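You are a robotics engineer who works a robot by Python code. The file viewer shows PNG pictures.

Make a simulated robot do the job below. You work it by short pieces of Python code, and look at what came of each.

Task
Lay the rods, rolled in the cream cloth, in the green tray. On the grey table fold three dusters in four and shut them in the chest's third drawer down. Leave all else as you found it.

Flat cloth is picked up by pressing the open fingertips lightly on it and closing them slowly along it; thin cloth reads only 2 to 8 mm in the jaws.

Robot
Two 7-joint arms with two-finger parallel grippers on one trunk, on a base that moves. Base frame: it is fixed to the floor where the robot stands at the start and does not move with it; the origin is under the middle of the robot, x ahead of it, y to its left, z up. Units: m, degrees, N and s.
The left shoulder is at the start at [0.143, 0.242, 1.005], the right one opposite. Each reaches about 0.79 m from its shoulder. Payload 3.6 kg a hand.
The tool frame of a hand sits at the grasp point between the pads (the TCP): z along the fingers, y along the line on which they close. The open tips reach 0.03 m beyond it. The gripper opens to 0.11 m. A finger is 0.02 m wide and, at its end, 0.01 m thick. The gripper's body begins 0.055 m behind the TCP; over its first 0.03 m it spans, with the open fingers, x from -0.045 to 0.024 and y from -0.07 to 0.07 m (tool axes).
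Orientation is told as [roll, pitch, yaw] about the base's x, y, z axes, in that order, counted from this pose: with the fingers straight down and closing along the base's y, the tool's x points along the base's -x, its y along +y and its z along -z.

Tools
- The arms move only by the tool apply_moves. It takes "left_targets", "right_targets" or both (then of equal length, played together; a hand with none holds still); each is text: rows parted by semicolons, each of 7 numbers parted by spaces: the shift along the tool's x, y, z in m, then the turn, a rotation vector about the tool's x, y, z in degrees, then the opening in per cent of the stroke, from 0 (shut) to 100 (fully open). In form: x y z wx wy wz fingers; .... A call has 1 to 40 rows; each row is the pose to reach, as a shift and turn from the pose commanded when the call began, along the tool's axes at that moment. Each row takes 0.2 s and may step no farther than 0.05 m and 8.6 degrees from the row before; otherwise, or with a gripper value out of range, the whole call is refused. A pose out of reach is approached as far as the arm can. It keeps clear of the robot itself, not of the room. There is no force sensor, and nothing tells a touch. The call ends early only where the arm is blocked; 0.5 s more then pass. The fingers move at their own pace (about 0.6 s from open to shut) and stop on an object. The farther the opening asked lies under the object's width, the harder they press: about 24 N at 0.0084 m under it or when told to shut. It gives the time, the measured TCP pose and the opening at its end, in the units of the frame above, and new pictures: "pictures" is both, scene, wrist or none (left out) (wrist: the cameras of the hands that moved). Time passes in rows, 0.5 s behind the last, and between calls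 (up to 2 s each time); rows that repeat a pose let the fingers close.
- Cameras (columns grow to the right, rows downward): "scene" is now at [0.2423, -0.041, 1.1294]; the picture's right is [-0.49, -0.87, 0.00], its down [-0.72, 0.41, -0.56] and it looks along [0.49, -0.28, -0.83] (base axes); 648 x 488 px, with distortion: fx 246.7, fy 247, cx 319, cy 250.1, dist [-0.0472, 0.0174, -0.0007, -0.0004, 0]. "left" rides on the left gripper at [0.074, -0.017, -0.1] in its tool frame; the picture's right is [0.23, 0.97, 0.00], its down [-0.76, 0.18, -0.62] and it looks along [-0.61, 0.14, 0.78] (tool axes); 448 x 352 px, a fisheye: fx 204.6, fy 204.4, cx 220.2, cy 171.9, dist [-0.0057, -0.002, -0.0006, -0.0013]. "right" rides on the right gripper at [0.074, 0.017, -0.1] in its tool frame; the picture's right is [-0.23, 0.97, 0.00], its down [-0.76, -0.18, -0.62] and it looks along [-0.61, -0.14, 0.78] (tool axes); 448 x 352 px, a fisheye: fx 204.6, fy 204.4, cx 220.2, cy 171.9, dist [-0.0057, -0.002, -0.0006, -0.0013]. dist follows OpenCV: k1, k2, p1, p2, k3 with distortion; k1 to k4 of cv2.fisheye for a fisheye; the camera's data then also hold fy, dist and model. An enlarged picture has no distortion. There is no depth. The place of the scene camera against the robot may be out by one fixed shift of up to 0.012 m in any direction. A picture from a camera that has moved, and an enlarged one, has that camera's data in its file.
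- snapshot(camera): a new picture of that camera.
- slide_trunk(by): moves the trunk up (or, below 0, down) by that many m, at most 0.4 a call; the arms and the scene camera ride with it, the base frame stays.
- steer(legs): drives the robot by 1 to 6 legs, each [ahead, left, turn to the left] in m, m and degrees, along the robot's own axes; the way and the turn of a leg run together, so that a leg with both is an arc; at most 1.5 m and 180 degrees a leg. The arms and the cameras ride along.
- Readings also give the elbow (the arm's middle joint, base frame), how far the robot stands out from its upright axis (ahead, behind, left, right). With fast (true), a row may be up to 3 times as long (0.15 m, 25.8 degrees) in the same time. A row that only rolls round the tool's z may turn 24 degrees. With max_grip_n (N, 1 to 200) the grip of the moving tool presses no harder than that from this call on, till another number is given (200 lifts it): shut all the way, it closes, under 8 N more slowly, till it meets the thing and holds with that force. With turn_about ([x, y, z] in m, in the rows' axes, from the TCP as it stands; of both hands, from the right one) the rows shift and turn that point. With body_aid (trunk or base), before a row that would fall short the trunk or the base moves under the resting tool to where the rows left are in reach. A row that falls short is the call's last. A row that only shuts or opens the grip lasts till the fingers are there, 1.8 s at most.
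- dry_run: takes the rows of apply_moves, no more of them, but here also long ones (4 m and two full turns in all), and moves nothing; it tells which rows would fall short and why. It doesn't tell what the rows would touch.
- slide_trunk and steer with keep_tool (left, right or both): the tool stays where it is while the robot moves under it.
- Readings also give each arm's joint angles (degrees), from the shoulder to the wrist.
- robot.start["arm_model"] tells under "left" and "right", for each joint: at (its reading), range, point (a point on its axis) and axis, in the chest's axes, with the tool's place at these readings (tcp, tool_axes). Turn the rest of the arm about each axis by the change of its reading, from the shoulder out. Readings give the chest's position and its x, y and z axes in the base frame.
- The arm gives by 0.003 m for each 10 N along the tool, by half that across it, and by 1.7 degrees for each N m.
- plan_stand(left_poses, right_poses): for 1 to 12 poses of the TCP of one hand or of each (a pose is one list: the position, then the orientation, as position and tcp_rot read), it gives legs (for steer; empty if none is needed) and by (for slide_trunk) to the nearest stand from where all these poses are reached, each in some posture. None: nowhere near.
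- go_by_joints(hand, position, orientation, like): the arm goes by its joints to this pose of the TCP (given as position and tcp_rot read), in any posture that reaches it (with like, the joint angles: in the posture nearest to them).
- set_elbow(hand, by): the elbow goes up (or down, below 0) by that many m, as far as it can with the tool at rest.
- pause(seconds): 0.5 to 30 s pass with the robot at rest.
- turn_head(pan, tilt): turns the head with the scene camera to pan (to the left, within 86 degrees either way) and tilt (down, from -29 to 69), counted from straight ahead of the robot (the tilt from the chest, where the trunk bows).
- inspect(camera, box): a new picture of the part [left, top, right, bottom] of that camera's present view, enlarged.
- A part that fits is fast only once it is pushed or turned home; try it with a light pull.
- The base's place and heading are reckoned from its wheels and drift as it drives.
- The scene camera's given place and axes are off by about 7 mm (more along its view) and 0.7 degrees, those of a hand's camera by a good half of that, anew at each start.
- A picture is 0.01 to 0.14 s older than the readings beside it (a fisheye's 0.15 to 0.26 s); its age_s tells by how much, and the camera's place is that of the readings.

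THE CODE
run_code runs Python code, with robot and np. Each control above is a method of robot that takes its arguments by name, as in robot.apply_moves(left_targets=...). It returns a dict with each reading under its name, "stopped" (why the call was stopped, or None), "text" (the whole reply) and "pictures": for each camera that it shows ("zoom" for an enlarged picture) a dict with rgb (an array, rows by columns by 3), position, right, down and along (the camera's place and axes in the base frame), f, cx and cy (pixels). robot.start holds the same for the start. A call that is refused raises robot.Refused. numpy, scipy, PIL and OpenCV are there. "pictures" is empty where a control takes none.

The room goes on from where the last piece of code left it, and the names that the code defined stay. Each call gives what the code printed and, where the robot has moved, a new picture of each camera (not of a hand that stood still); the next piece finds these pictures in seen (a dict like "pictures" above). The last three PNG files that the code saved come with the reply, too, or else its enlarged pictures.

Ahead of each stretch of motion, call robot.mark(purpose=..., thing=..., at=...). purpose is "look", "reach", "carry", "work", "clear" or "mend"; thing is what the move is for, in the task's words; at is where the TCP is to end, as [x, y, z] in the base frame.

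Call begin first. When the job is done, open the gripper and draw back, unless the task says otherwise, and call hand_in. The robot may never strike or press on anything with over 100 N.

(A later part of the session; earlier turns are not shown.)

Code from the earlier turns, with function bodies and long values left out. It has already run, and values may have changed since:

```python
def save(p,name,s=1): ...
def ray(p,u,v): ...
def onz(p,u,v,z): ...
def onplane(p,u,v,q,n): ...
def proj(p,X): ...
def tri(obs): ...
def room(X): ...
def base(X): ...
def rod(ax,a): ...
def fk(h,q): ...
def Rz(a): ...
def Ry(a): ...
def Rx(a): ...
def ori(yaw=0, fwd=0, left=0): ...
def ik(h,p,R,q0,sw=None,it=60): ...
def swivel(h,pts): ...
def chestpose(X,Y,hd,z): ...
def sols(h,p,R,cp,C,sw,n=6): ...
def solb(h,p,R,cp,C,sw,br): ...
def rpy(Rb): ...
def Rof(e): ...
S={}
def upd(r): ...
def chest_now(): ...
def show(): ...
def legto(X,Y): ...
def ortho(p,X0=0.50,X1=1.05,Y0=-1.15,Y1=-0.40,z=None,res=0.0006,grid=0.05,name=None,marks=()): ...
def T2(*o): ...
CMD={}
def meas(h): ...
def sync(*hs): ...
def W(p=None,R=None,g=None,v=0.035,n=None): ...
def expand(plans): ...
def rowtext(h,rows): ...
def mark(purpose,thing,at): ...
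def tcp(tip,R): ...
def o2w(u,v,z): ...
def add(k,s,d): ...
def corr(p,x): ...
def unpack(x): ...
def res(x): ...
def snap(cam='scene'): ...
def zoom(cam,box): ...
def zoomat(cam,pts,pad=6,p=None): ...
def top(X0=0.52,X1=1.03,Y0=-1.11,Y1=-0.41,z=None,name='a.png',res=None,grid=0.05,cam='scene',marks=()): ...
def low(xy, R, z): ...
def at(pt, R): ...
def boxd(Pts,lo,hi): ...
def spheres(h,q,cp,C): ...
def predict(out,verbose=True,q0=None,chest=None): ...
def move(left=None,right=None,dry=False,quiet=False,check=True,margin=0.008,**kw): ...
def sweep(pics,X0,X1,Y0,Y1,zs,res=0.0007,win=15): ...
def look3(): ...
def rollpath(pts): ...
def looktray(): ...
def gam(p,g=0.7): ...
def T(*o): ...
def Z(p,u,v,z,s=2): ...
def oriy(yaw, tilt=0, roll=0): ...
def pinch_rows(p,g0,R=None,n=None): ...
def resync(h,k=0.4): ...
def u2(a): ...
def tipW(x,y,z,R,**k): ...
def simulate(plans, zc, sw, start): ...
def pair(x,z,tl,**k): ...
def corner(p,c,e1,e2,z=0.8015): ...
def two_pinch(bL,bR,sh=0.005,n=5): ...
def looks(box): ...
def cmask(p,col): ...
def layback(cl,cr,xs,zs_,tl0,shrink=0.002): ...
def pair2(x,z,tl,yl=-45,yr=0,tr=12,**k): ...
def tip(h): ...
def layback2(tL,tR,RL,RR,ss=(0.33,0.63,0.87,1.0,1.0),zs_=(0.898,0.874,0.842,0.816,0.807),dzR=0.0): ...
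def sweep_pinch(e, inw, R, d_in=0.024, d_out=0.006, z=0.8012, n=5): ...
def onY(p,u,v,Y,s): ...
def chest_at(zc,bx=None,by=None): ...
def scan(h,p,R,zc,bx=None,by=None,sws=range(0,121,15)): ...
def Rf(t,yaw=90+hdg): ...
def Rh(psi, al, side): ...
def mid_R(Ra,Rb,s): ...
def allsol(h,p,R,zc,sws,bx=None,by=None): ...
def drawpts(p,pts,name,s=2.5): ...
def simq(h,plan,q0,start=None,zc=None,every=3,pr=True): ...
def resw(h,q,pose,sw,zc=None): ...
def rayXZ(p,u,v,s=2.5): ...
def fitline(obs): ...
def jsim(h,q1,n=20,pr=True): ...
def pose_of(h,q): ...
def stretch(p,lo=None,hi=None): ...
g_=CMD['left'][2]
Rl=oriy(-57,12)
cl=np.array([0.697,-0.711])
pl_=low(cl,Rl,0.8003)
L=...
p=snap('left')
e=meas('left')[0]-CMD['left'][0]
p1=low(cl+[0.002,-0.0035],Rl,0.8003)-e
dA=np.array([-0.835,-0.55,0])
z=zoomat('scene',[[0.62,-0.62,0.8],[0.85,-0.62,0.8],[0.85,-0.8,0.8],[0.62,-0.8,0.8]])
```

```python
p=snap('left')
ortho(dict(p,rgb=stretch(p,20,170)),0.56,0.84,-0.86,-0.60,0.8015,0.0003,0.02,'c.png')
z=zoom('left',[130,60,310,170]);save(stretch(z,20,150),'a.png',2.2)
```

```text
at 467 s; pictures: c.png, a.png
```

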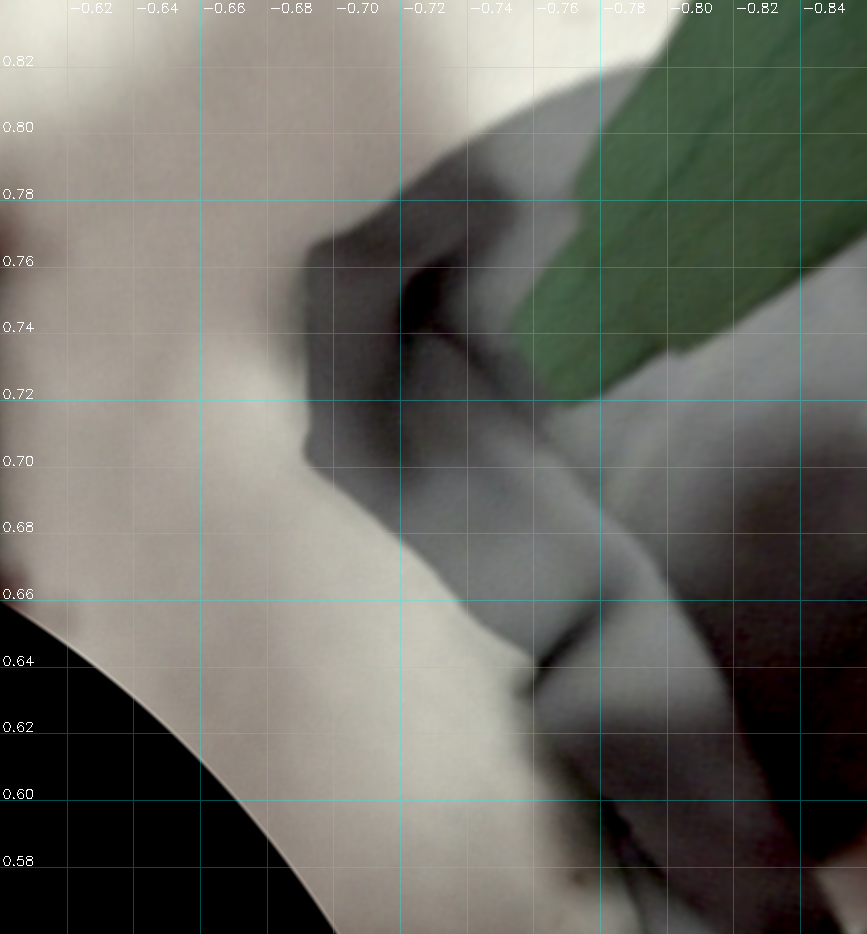

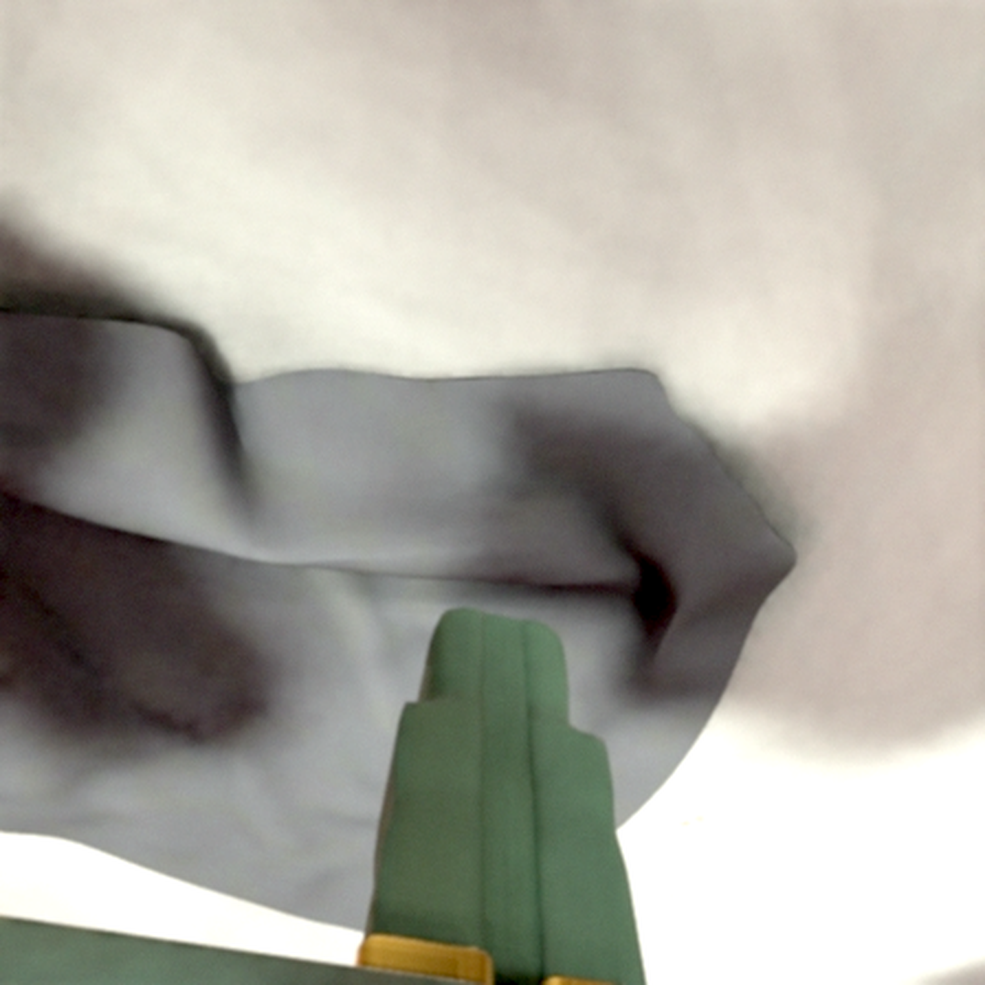

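```python
inw=np.array([0.73,-0.68]);inw/=np.linalg.norm(inw)
Rl=oriy(-133,0,2.5)
p0,g0,rows=sweep_pinch([0.681,-0.7155],inw,Rl,d_in=0.024,d_out=0.008,z=0.8012)
L=[tipW(0.686,-0.72,0.845,oriy(-118,2,2),g=g0),W(p0+[0,0,0.010],Rl)]
move(left=L,dry=True)
```

```text
pred left 10 rows bad [] elbow [ 0.54 -0.47  1.09] [ 0.56 -0.42  1.11] q [39, -9, -77, 55, 63, -104, -39] [46, -1, -64, 79, 70, -90, 35]
  every row is in reach
at 467 s; pictures: scene
```

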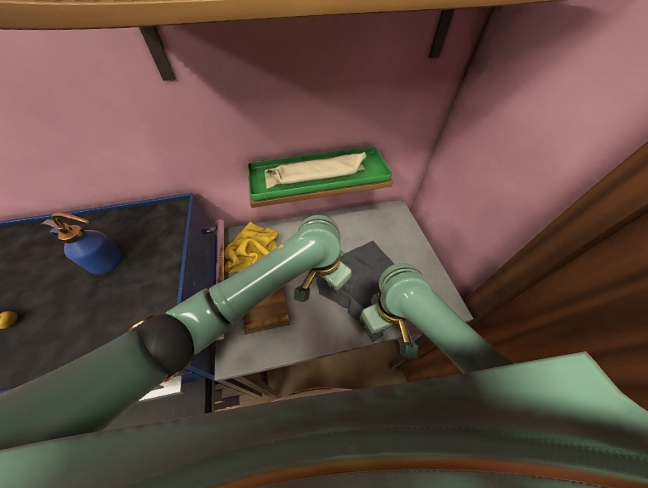

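```python
mark('mend','grey duster',p0)
move(left=L)
p=snap('left');save(gam(p,0.6),'a.png',2)
z=zoomat('scene',[[0.62,-0.64,0.8],[0.78,-0.64,0.8],[0.78,-0.8,0.8],[0.62,-0.8,0.8]]);save(gam(z,0.6),'b.png',1.3)
print(tip('left'),room(S['left_position'])+0.03*meas('left')[1][:,2])
```

```text
left at [ 0.6863 -0.7197  0.8405] err mm [ 0.4  0.4 -0.7] rot [0.2 0.1 0. ] gap 0.0321 elb [ 0.55 -0.47  1.11] q [45, -9, -76, 54, 66, -91, -39] chest z 1.3315
[ 0.6869 -0.721   0.8112] [ 0.6872 -0.7205  0.8105]
at 470 s; pictures: scene, left, a.png, b.png
```

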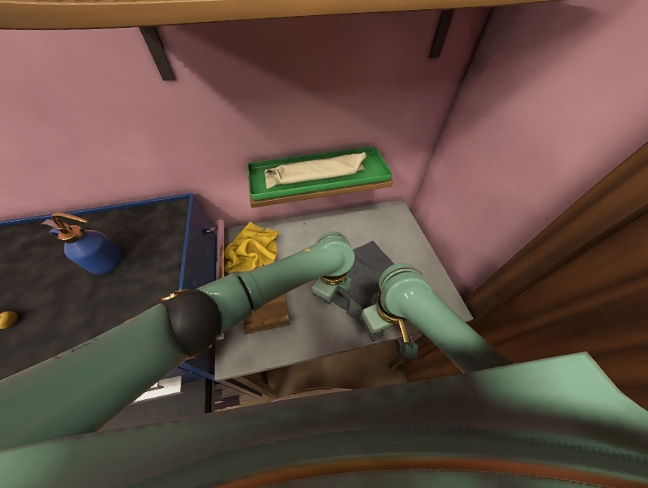

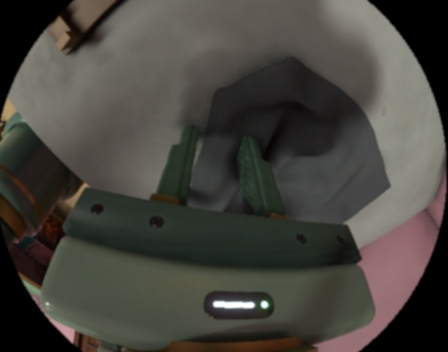

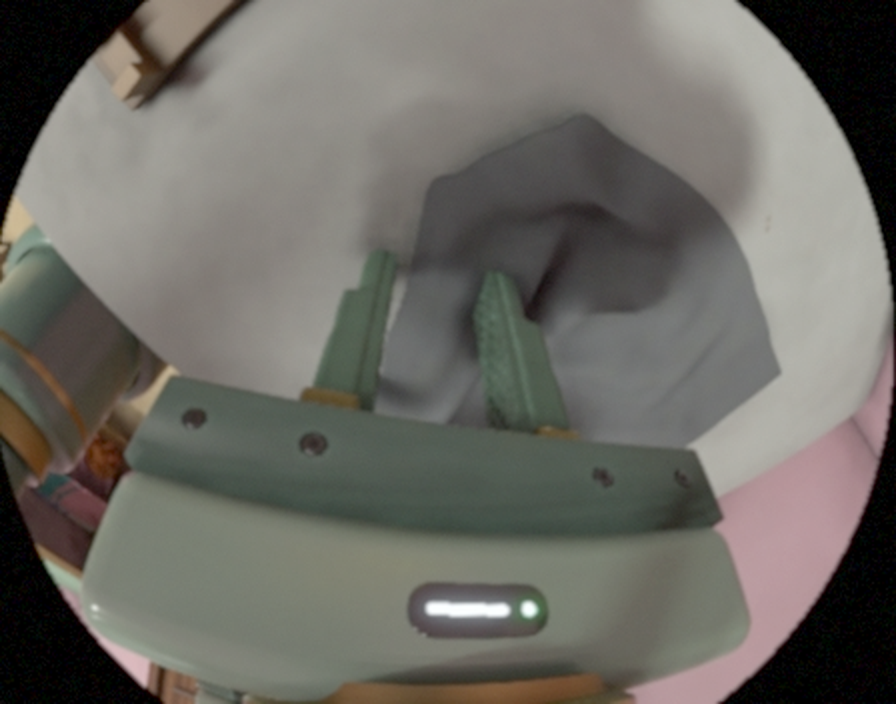

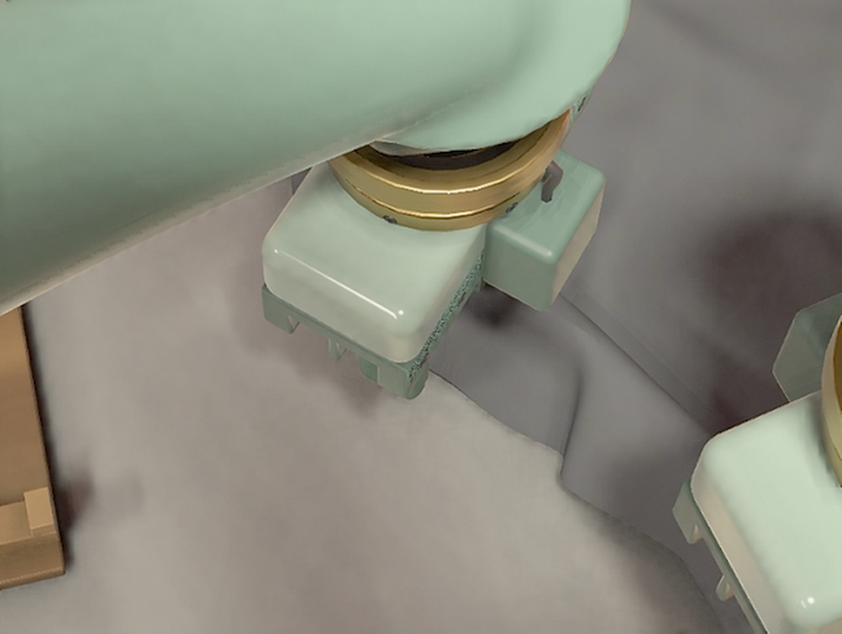

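```python
e=meas('left')[0]-CMD['left'][0]
p0,g0,rows=sweep_pinch([0.681,-0.7155],inw,Rl,d_in=0.024,d_out=0.008,z=0.8010)
for w in rows:
    if w['p'] is not None: w['p']=w['p']-e
move(left=rows)
if S['left_finger_gap']>0.0008:
    move(left=[tipW(0.690,-0.727,0.885,oriy(-125,0,0),v=0.025)])
z=zoomat('scene',[[0.62,-0.62,0.8],[0.85,-0.62,0.8],[0.85,-0.8,0.8],[0.62,-0.8,0.8]]);save(gam(z,0.6),'b.png',1.3)
save(gam(snap('left'),0.6),'a.png',2)
```

```text
left at [ 0.6948 -0.7294  0.8328] err mm [-0.3 -0.2  2. ] rot [ 0.1  0.3 -0.3] gap 0.0021 elb [ 0.55 -0.49  1.12] q [46, -14, -76, 45, 65, -86, -44] chest z 1.3315
left at [ 0.6898 -0.7277  0.9159] err mm [-0.2 -0.7  0.9] rot [-0.2  0.3 -0.3] gap 0.0021 elb [ 0.57 -0.46  1.13] q [50, -9, -72, 64, 77, -109, -21] chest z 1.3314
at 474 s; pictures: scene, left, b.png, a.png
```

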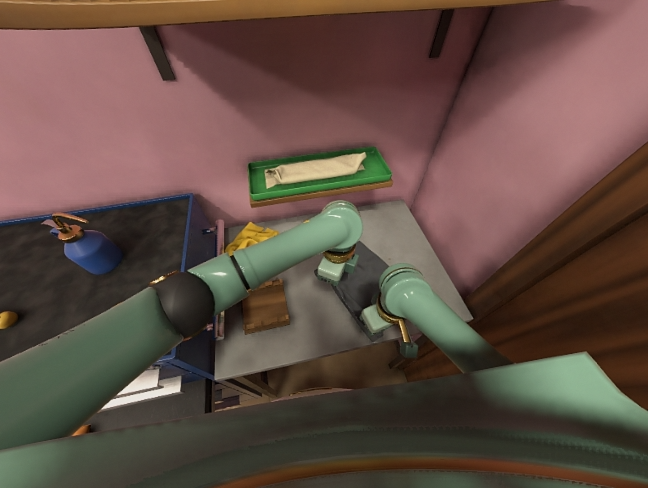

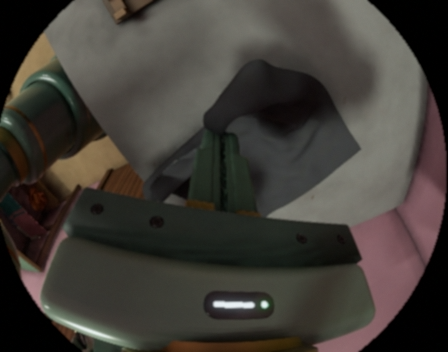

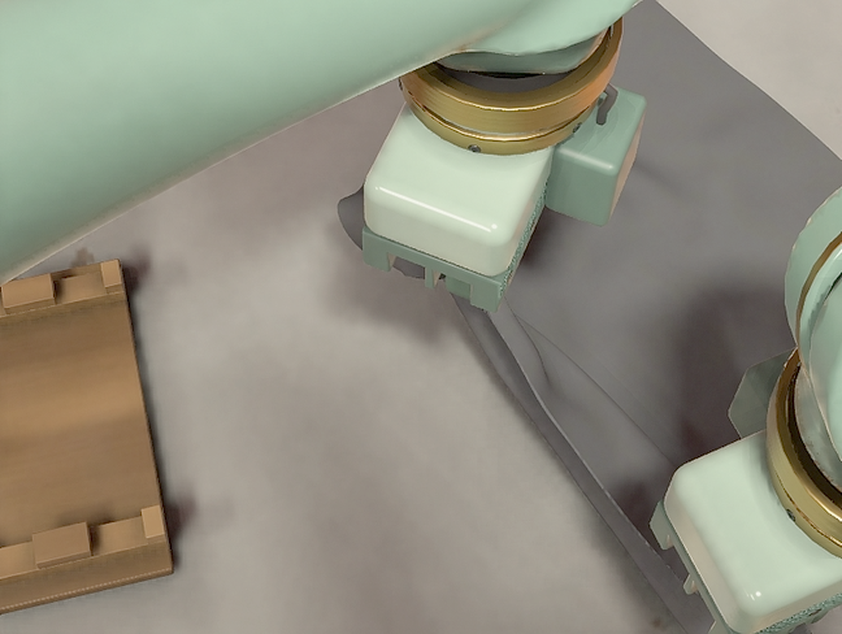

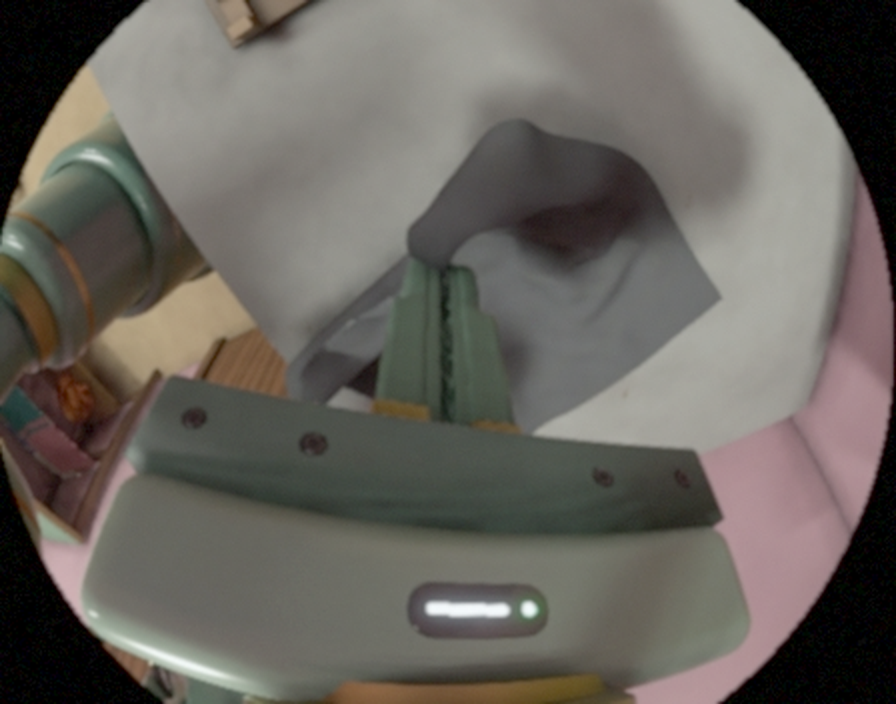

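```python
z=zoom('left',[190,40,340,160]);save(stretch(z,20,150),'a.png',2)
z2=zoomat('scene',[[0.66,-0.65,0.8],[0.8,-0.65,0.8],[0.8,-0.76,0.8],[0.66,-0.76,0.8]],2);save(stretch(z2,20,140),'b.png',1.3)
save(gam(snap('right'),0.6),'c.png',2)
```

```text
at 474 s; pictures: a.png, b.png, c.png
```

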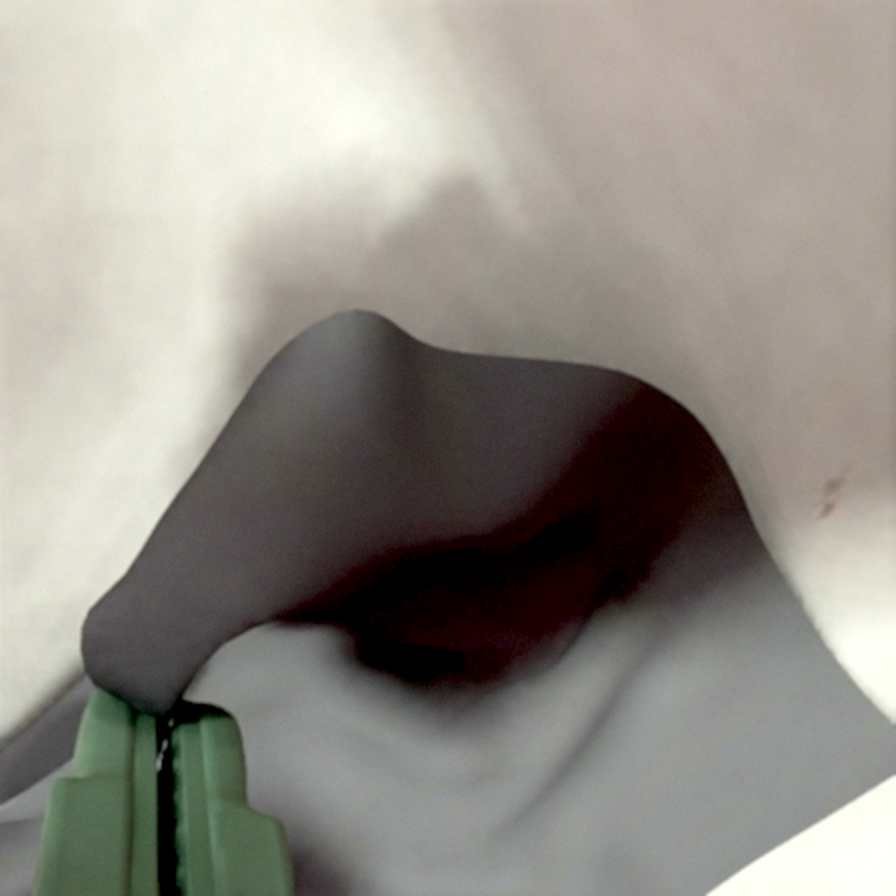

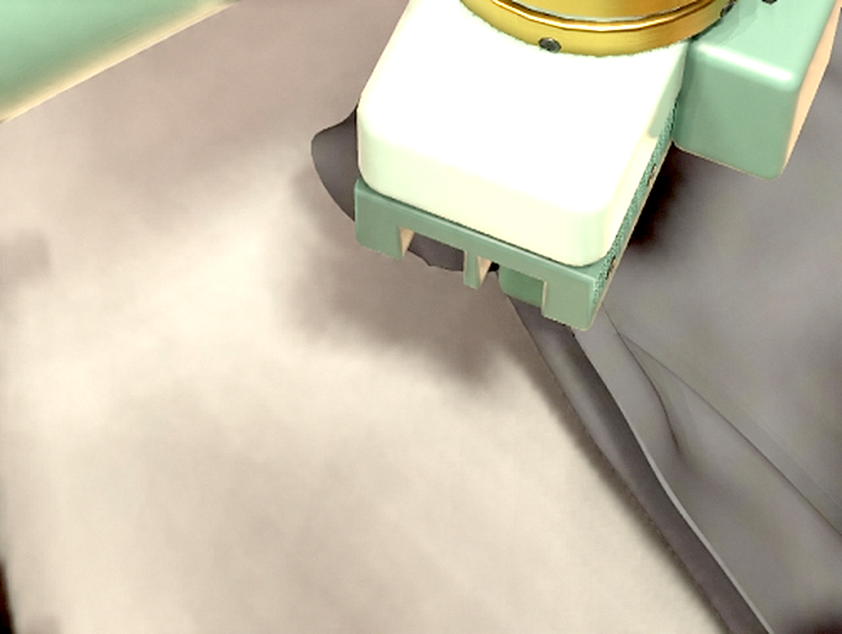

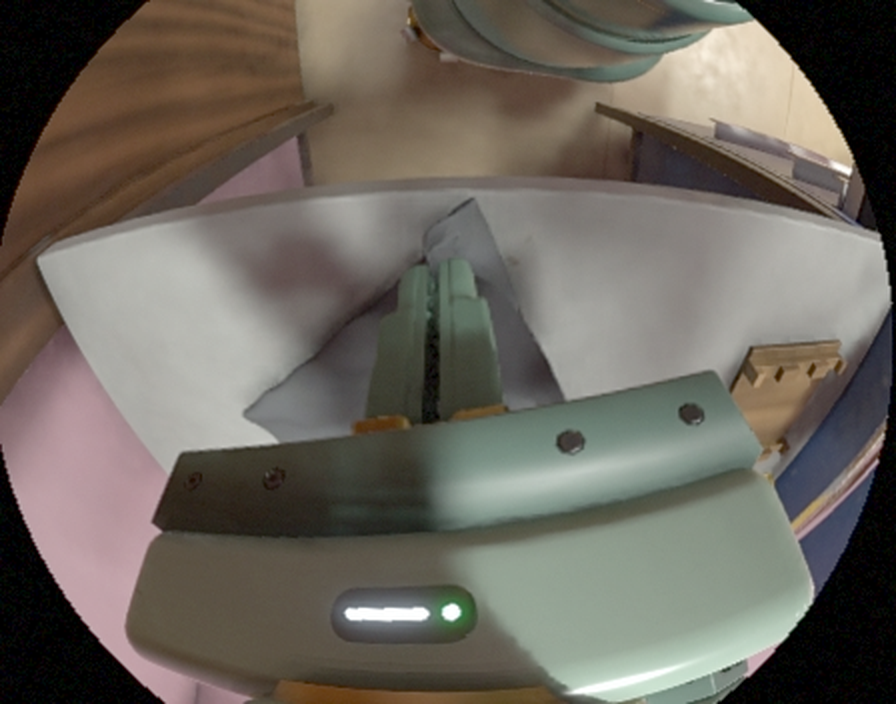

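```python
L=[tipW(0.672,-0.695,0.893,oriy(-116,0,0)),tipW(0.668,-0.68,0.875,oriy(-112,0,0))]
Rr=[tipW(0.57,-0.80,0.855,oriy(12,1)),tipW(0.572,-0.795,0.85,oriy(12,1))]
L2=[tipW(0.672,-0.695,0.852,oriy(-115,0,2),v=0.02),tipW(0.68,-0.725,0.84,oriy(-120,0,5),v=0.02),tipW(0.684,-0.752,0.828,oriy(-124,0,8),v=0.02)]
R2=[tipW(0.569,-0.805,0.845,oriy(13,1)),tipW(0.564,-0.828,0.84,oriy(18,0)),tipW(0.56,-0.845,0.835,oriy(22,0))]
move(left=L+L2,right=Rr+R2,dry=True)
move(left=L+L2,right=Rr+R2)
z=zoomat('scene',[[0.62,-0.62,0.8],[0.85,-0.62,0.8],[0.85,-0.8,0.8],[0.62,-0.8,0.8]]);save(gam(z,0.6),'b.png',1.3)
save(gam(snap('left'),0.6),'a.png',2)
```

```text
pred left 9 rows bad [] elbow [ 0.55 -0.47  1.1 ] [ 0.57 -0.41  1.12] q [44, -11, -78, 58, 61, -115, -26] [48, 1, -72, 79, 80, -89, -2]
 pred right 9 rows bad [] elbow [ 0.31 -0.99  1.03] [ 0.32 -0.95  1.05] q [-2, 19, -31, 116, 61, -130, 52] [0, 28, -29, 118, 63, -120, 68]
  every row is in reach
left at [ 0.6808 -0.7517  0.8574] err mm [ 0.2 -2.1 -0.3] rot [0.2 0.1 0.1] gap 0.0021 elb [ 0.55 -0.48  1.11] q [45, -11, -78, 58, 61, -90, -26] chest z 1.3314
right at [ 0.5581 -0.8453  0.8646] err mm [-1.9 -0.3 -0.4] rot [-0.3  0.1  0. ] gap 0.0023 elb [ 0.31 -1.    1.05] q [-2, 29, -29, 117, 63, -120, 52] chest z 1.3314
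at 476 s; pictures: scene, right, left, b.png, a.png
```

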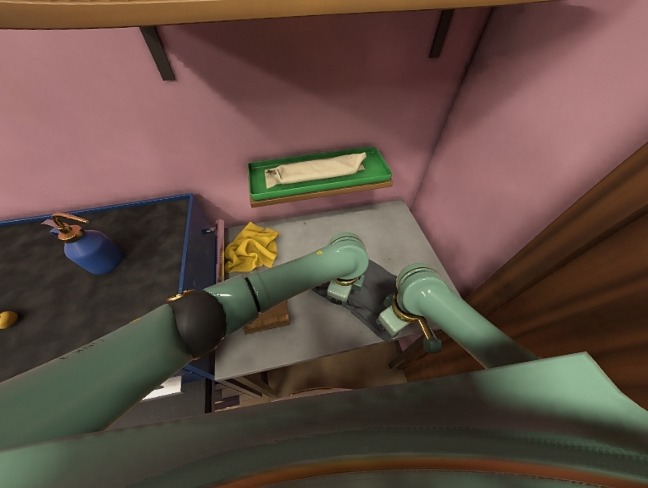

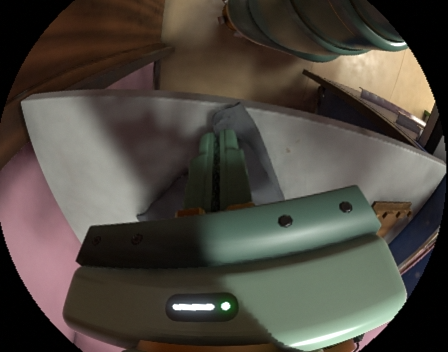

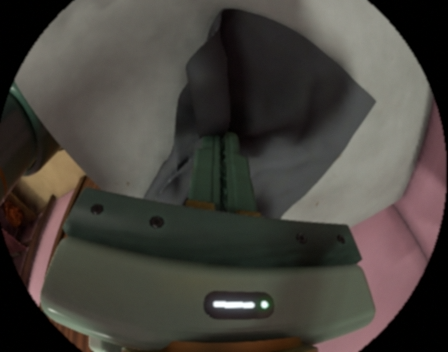

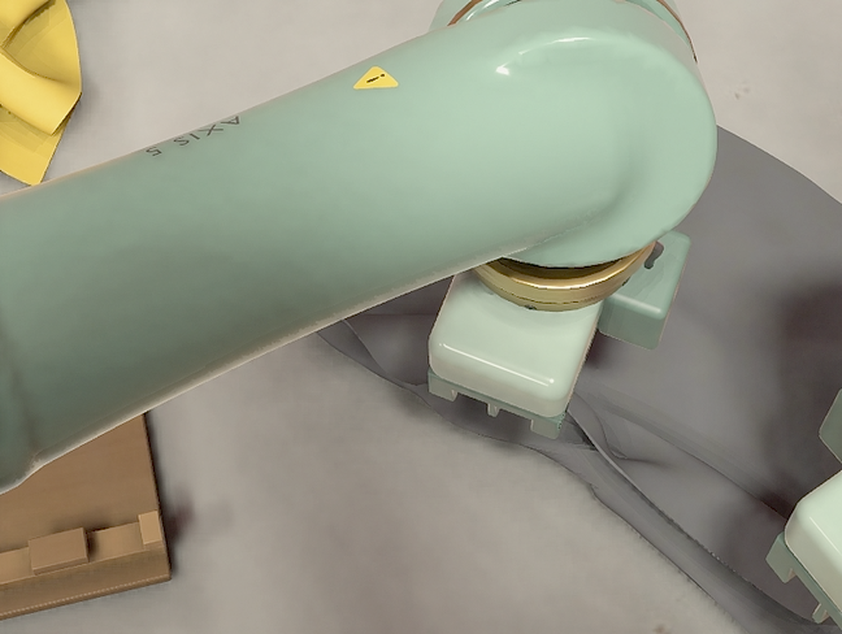

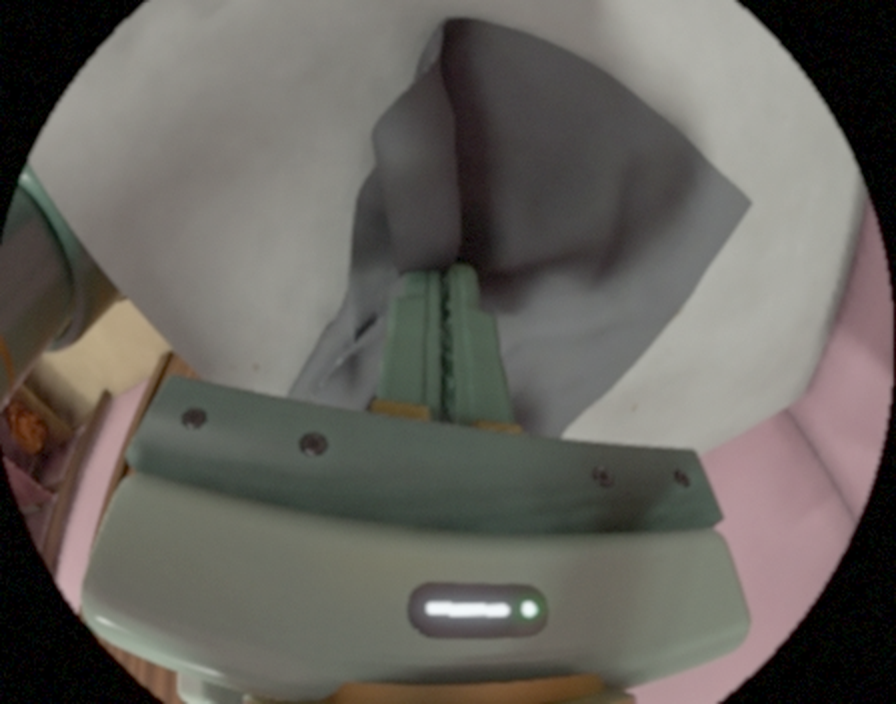

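```python
z=zoom('left',[150,0,290,150]);save(stretch(z,15,110),'a.png',2.2)
z2=zoomat('scene',[[0.64,-0.65,0.8],[0.76,-0.65,0.8],[0.76,-0.78,0.8],[0.64,-0.78,0.8]],2);save(stretch(z2,15,110),'b.png',1.5)
p=snap('left');ortho(dict(p,rgb=stretch(p,15,150)),0.62,0.88,-0.92,-0.62,0.803,0.0003,0.02,'c.png')
```

```text
at 476 s; pictures: a.png, b.png, c.png
```

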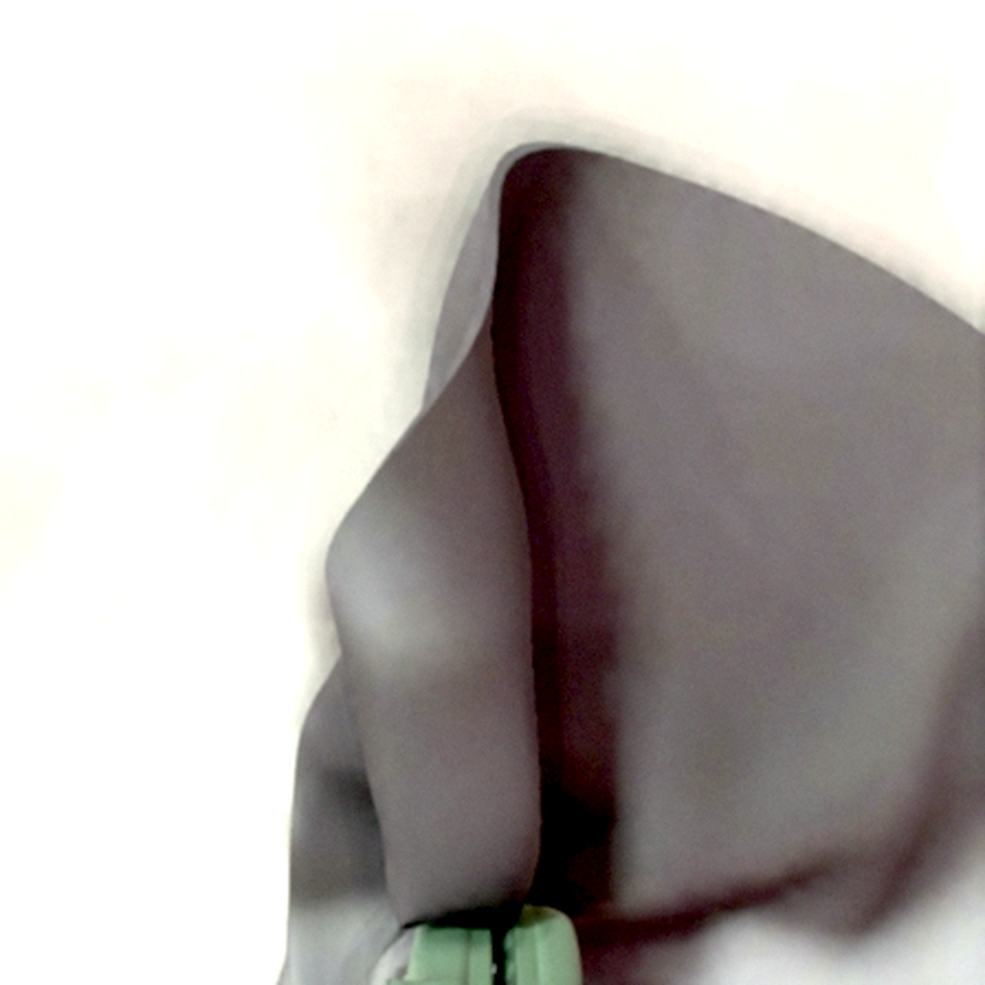

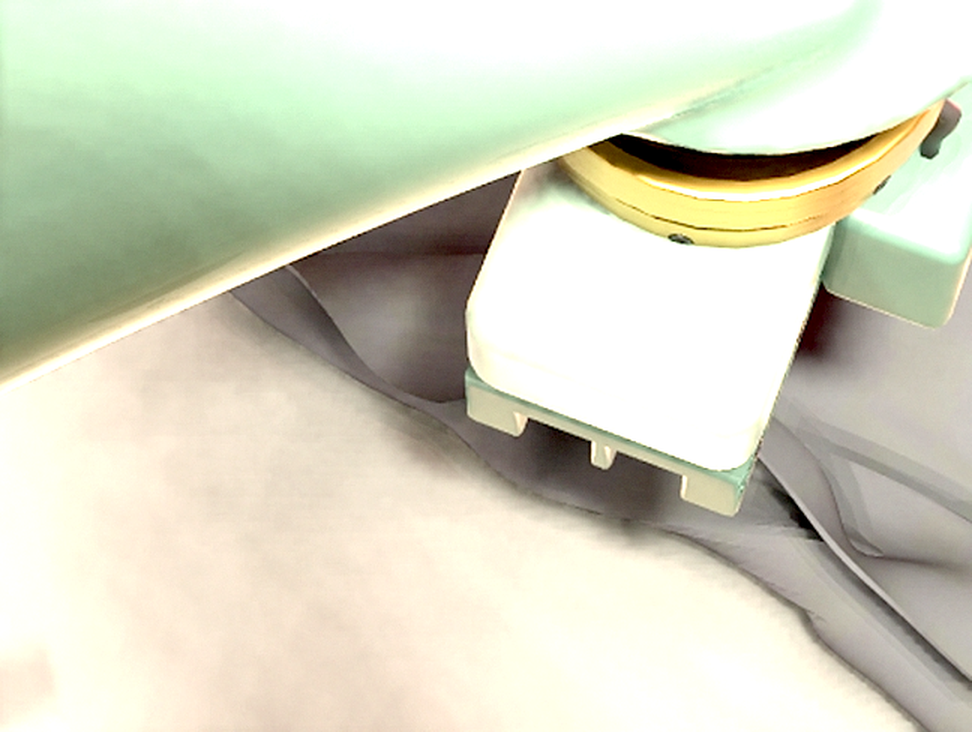

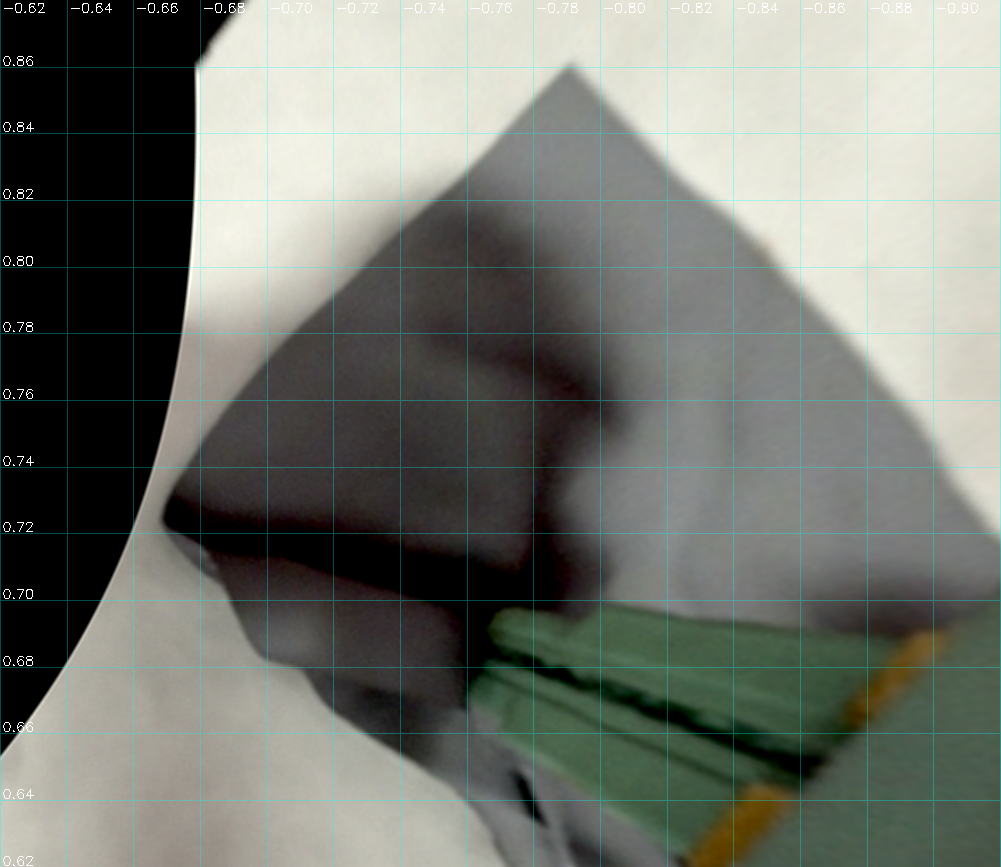

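```python
p=snap('right');ortho(dict(p,rgb=stretch(p,15,150)),0.52,0.80,-1.02,-0.72,0.802,0.00035,0.02,'a.png')
z=zoom('right',[120,130,230,230]);save(stretch(z,10,100),'c.png',2)
p2=top(0.52,0.92,-1.05,-0.60,name='b.png');ortho(dict(p2,rgb=stretch(p2,15,150)),0.52,0.92,-1.05,-0.60,0.802,0.00042,0.05,'b.png')
```

```text
b.png X=0.920-v*0.000421 Y=-0.600-u*0.000421
at 476 s; pictures: a.png, c.png, b.png
```

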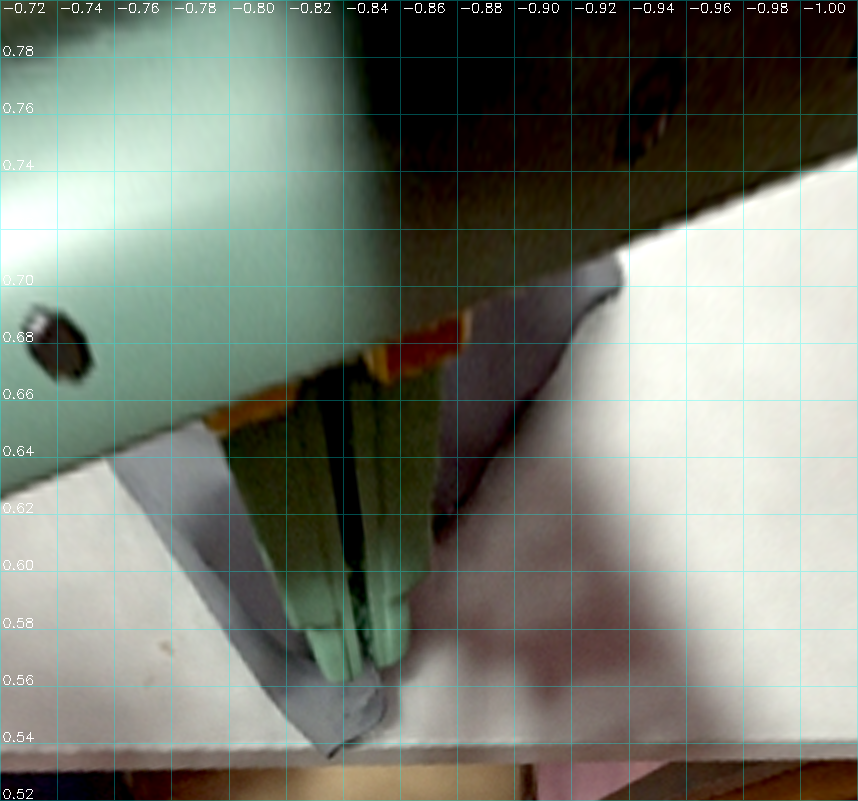

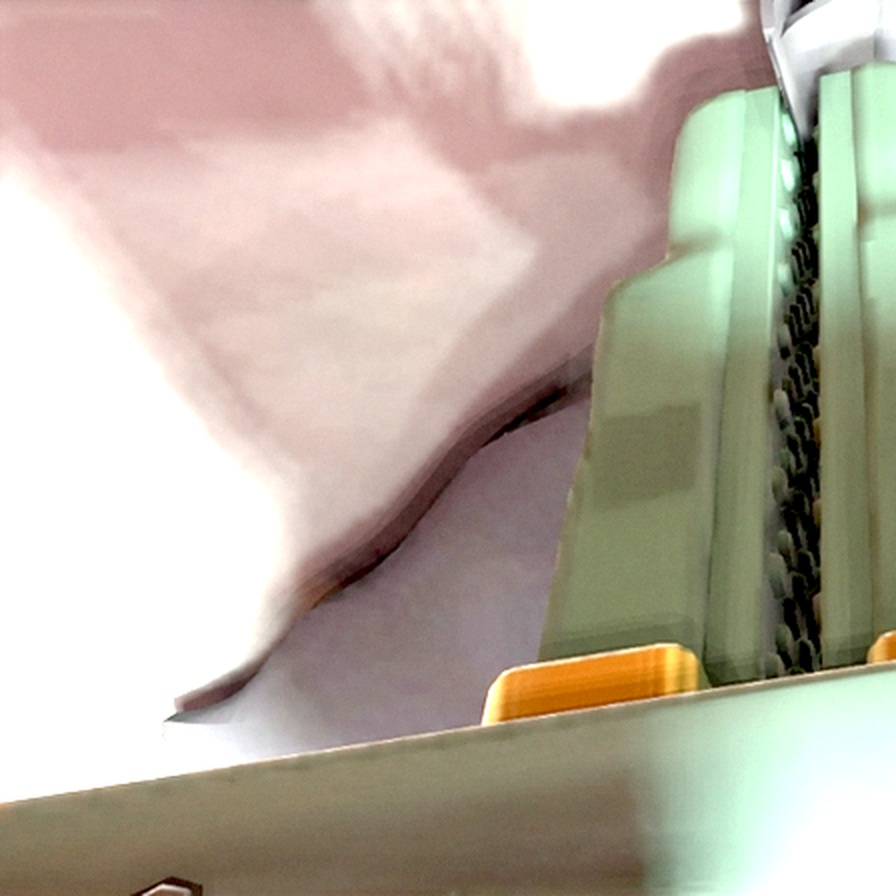

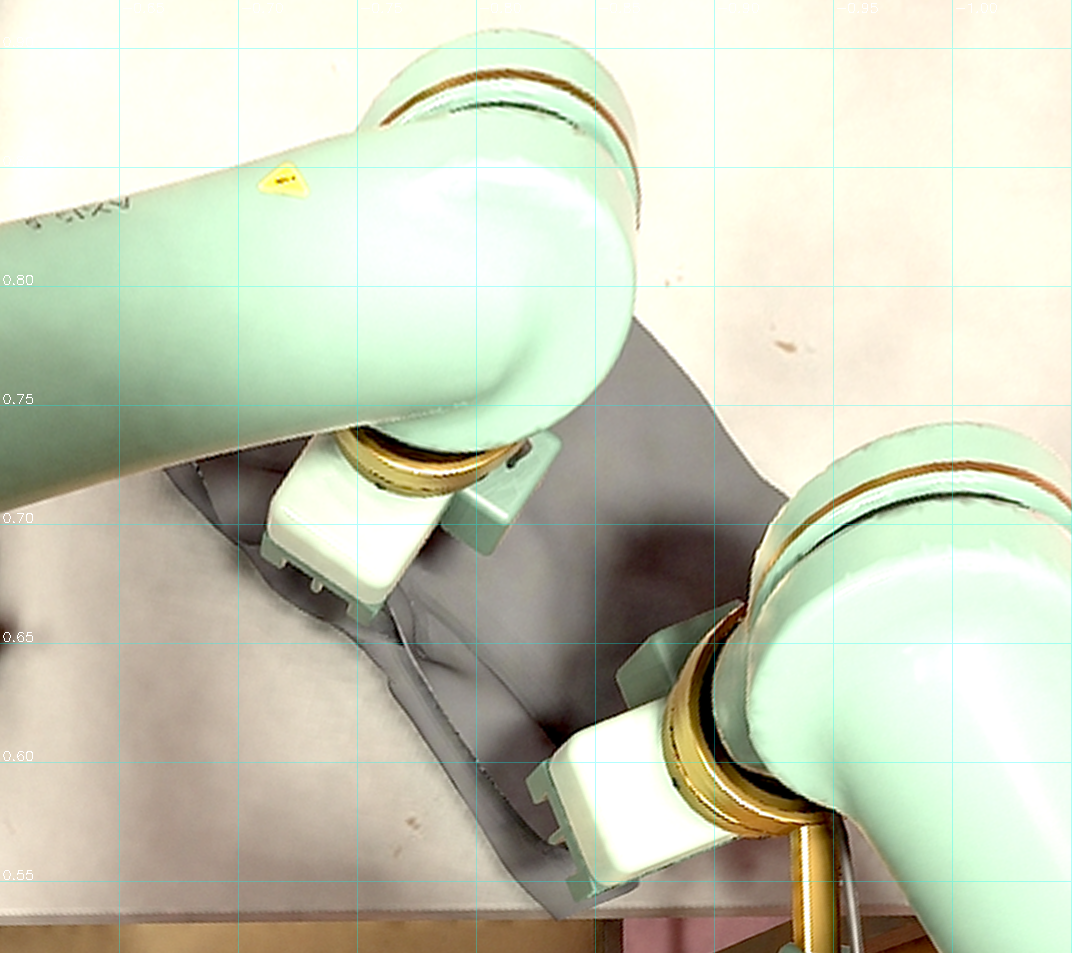

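```python
L=[tipW(0.682,-0.735,0.88,ori(-112,8)),tipW(0.672,-0.708,0.94,ori(-92,18))]
Rr=[tipW(0.585,-0.85,0.88,ori(30,8)),tipW(0.645,-0.857,0.94,ori(45,18))]
move(left=L,right=Rr,dry=True)
for h,y,yaw in(('left',-0.70,-80),('right',-0.852,50)):
    for x,z,tl in((0.66,0.94,18),(0.63,1.08,25),(0.78,0.86,24)):
        R=ori(yaw,tl);print(h,x,z);allsol(h,tcp([x,y,z],R),R,1.39,(10,25,40,60,80) if h=='left' else (5,15,25,35))
```

```text
pred left 5 rows bad [] elbow [ 0.55 -0.47  1.1 ] [ 0.56 -0.43  1.11] q [42, -9, -76, 65, 63, -128, -14] [46, -2, -72, 93, 66, -99, 32]
 pred right 5 rows bad [] elbow [ 0.31 -1.03  1.05] [ 0.36 -1.    1.07] q [-1, 30, -29, 120, 62, -120, 34] [8, 35, -29, 128, 64, -119, 49]
  every row is in reach
left 0.66 0.94
  sw 10 [18, -10, -52, 86, 32, -116, 14] [0.44, -0.46, 1.11] chest 0.125 torso 0.15
  sw 25 [27, -4, -63, 86, 43, -116, 25] [0.48, -0.44, 1.12] chest 0.106 torso 0.18
  sw 40 [36, -1, -74, 86, 53, -114, 34] [0.52, -0.42, 1.14] chest 0.11 torso 0.2
  sw 60 [49, 1, -89, 86, 64, -106, 43] [0.57, -0.41, 1.18] chest 0.147 torso 0.22
  sw 80 [62, 0, -104, 86, 71, -94, 50] [0.6, -0.42, 1.23] shelf2 0.135 torso 0.23
left 0.63 1.08
  sw 10 [20, -14, -56, 109, 59, -163, 47] [0.44, -0.48, 1.12] chest 0.138 torso 0.14
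  sw 40 [42, -3, -72, 109, 88, -162, 74] [0.54, -0.44, 1.16] chest 0.132 torso 0.2
  sw 60 [57, 0, -84, 109, 90, -144, 75] [0.59, -0.42, 1.22] shelf2 0.151 torso 0.2
  sw 80 [73, 0, -97, 109, 91, -124, 75] [0.63, -0.43, 1.29] shelf2 0.078 torso 0.2
left 0.78 0.86
  sw 10 [32, -19, -41, 41, 8, -72, -7] [0.5, -0.51, 1.16] shelf 0.073 torso 0.15
  sw 25 [36, -16, -54, 41, 19, -72, -1] [0.51, -0.49, 1.16] shelf 0.073 torso 0.16
  sw 40 [41, -13, -67, 41, 30, -72, 5] [0.53, -0.49, 1.17] shelf 0.073 torso 0.17
  sw 60 [47, -11, -84, 41, 44, -69, 12] [0.55, -0.48, 1.19] shelf 0.073 torso 0.18
  sw 80 [54, -12, -102, 41, 57, -64, 18] [0.57, -0.48, 1.21] shelf 0.073 torso 0.19
right 0.66 0.94
  sw 5 [-3, 4, -8, 114, 39, -113, -8] [0.31, -0.88, 1.08] door 0.179 torso 0.19
  sw 15 [-1, 12, -14, 114, 44, -112, 1] [0.32, -0.92, 1.08] door 0.139 torso 0.22
  sw 25 [1, 20, -21, 114, 48, -110, 8] [0.33, -0.96, 1.09] door 0.101 torso 0.24
  sw 35 [5, 27, -28, 114, 51, -106, 15] [0.34, -0.99, 1.11] door 0.065 torso 0.26
right 0.63 1.08
  sw 5 [1, 4, -7, 141, 68, -154, 21] [0.33, -0.88, 1.08] shelf2 0.167 torso 0.2
  sw 15 [2, 13, -12, 141, 72, -151, 30] [0.34, -0.93, 1.09] door 0.13 torso 0.23
  sw 25 [5, 22, -17, 141, 75, -146, 36] [0.34, -0.97, 1.1] door 0.086 torso 0.25
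  sw 35 [8, 31, -23, 141, 75, -139, 40] [0.36, -1.01, 1.12] door 0.045 torso 0.28
right 0.78 0.86
  sw 5 [14, 2, -9, 76, 24, -77, -24] [0.4, -0.87, 1.09] shelf 0.085 torso 0.2
  sw 15 [15, 8, -17, 76, 28, -77, -17] [0.41, -0.9, 1.1] shelf 0.085 torso 0.22
  sw 25 [18, 13, -25, 76, 32, -76, -10] [0.41, -0.92, 1.1] shelf 0.085 torso 0.23
  sw 35 [21, 18, -34, 76, 36, -74, -4] [0.42, -0.95, 1.11] shelf 0.085 torso 0.25
at 476 s; pictures: scene
```

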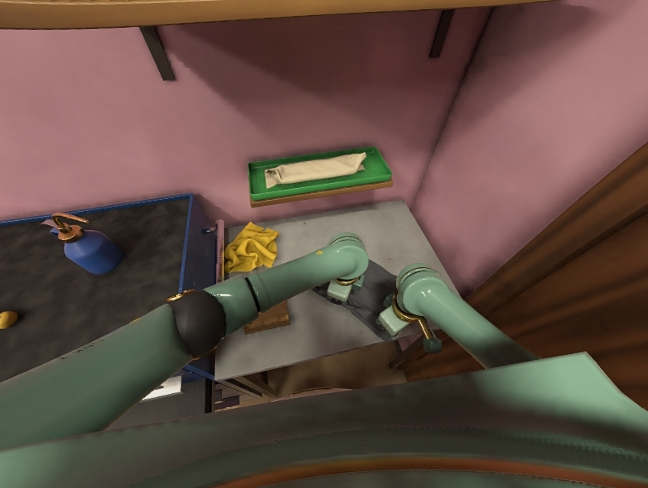

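```python
def elb(h,by=None,z=None):
    g={k:CMD[k][2] for k in CMD}
    by=by if z is None else z-room(S[h+'_elbow'])[2]
    r=upd(robot.set_elbow(hand=h,by=float(by)));resync(h,0.5)
    print(h,'elbow',room(S[h+'_elbow']).round(3),r['stopped'],np.round(S[h+'_joint angles']).astype(int).tolist(),'err',((meas(h)[0]-CMD[h][0])*1000).round(1))
def trunk(z):
    r=upd(robot.slide_trunk(by=float(z-S['chest position'][2]),keep_tool='both'))
    for h in CMD: resync(h,0.5)
    show()
mark('work','grey duster',[0.64,-0.857,0.97])
elb('right',-0.027)
move(left=L,right=Rr)
```

```text
right elbow [ 0.283 -0.931  1.028] None [-8, 15, -17, 117, 56, -127, 41] err [-1.1 -0.  -0.2]
left at [ 0.666  -0.7065  0.9691] err mm [3.2 1.5 0.6] rot [-0.1  0.1 -0.2] gap 0.0021 elb [ 0.55 -0.43  1.09] q [42, -2, -71, 93, 65, -128, 31] chest z 1.3313
right at [ 0.6379 -0.8568  0.9689] err mm [2.2 0.2 0.4] rot [-0.4  0.   0.1] gap 0.0023 elb [ 0.34 -0.97  1.04] q [3, 23, -18, 128, 61, -128, 25] chest z 1.3313
at 479 s; pictures: scene, right, left
```

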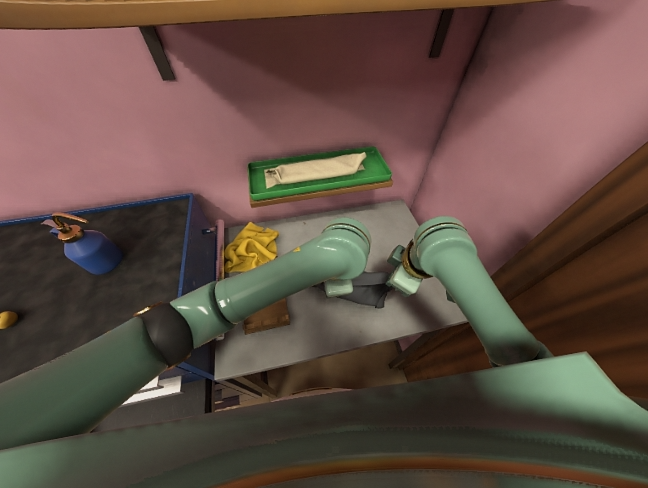

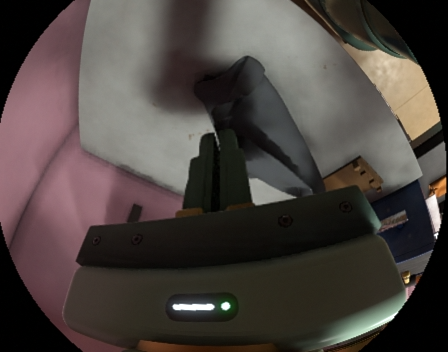

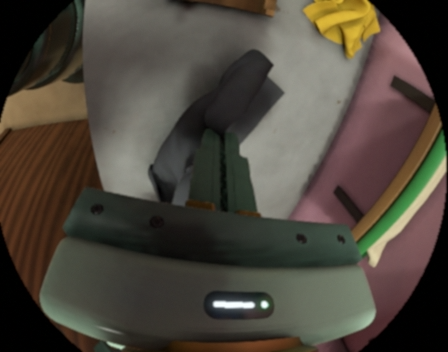

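```python
elb('right',-0.013)
trunk(1.39)
elb('left',z=1.195)
L=[tipW(0.66,-0.70,1.01,ori(-84,22)),tipW(0.632,-0.70,1.08,ori(-80,26))]
Rr=[tipW(0.652,-0.852,1.01,ori(48,22)),tipW(0.632,-0.852,1.08,ori(50,26))]
move(left=L,right=Rr,dry=True)
```

```text
right elbow [ 0.33  -0.938  1.028] None [1, 16, -13, 128, 58, -130, 20] err [0.8 0.5 0.2]
t 481.5 stop None base [ 0.2955 -0.6162] -3.7 chest [ 0.3047 -0.6153  1.391 ] out [0.412, 0.311, 0.297, 0.403]
  left [ 0.665  -0.7069  0.9694] z [ 0.31  0.   -0.95] y [ 0.95 -0.04  0.31] gap 0.0021 elb [ 0.54  -0.424  1.152] q [41.0, -2.0, -77.0, 83.0, 56.0, -111.0, 23.0] sw 46
  right [ 0.6373 -0.8575  0.9682] z [ 0.31 -0.   -0.95] y [-0.67  0.7  -0.22] gap 0.0023 elb [ 0.313 -0.954  1.091] q [-2.0, 19.0, -18.0, 118.0, 47.0, -110.0, 11.0] sw 23
left elbow [ 0.581 -0.423  1.195] None [53, 0, -92, 83, 66, -102, 31] err [0.6 0.3 0.4]
 pred left 6 rows bad [] elbow [ 0.59 -0.42  1.2 ] [ 0.61 -0.41  1.24] q [54, 0, -91, 89, 68, -139, 39] [63, 2, -88, 109, 91, -108, 77]
 pred right 6 rows bad [] elbow [ 0.31 -0.95  1.08] [ 0.33 -0.92  1.09] q [-2, 12, -17, 122, 49, -149, 13] [1, 19, -11, 142, 70, -115, 27]
  every row is in reach
at 483 s; pictures: scene
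```

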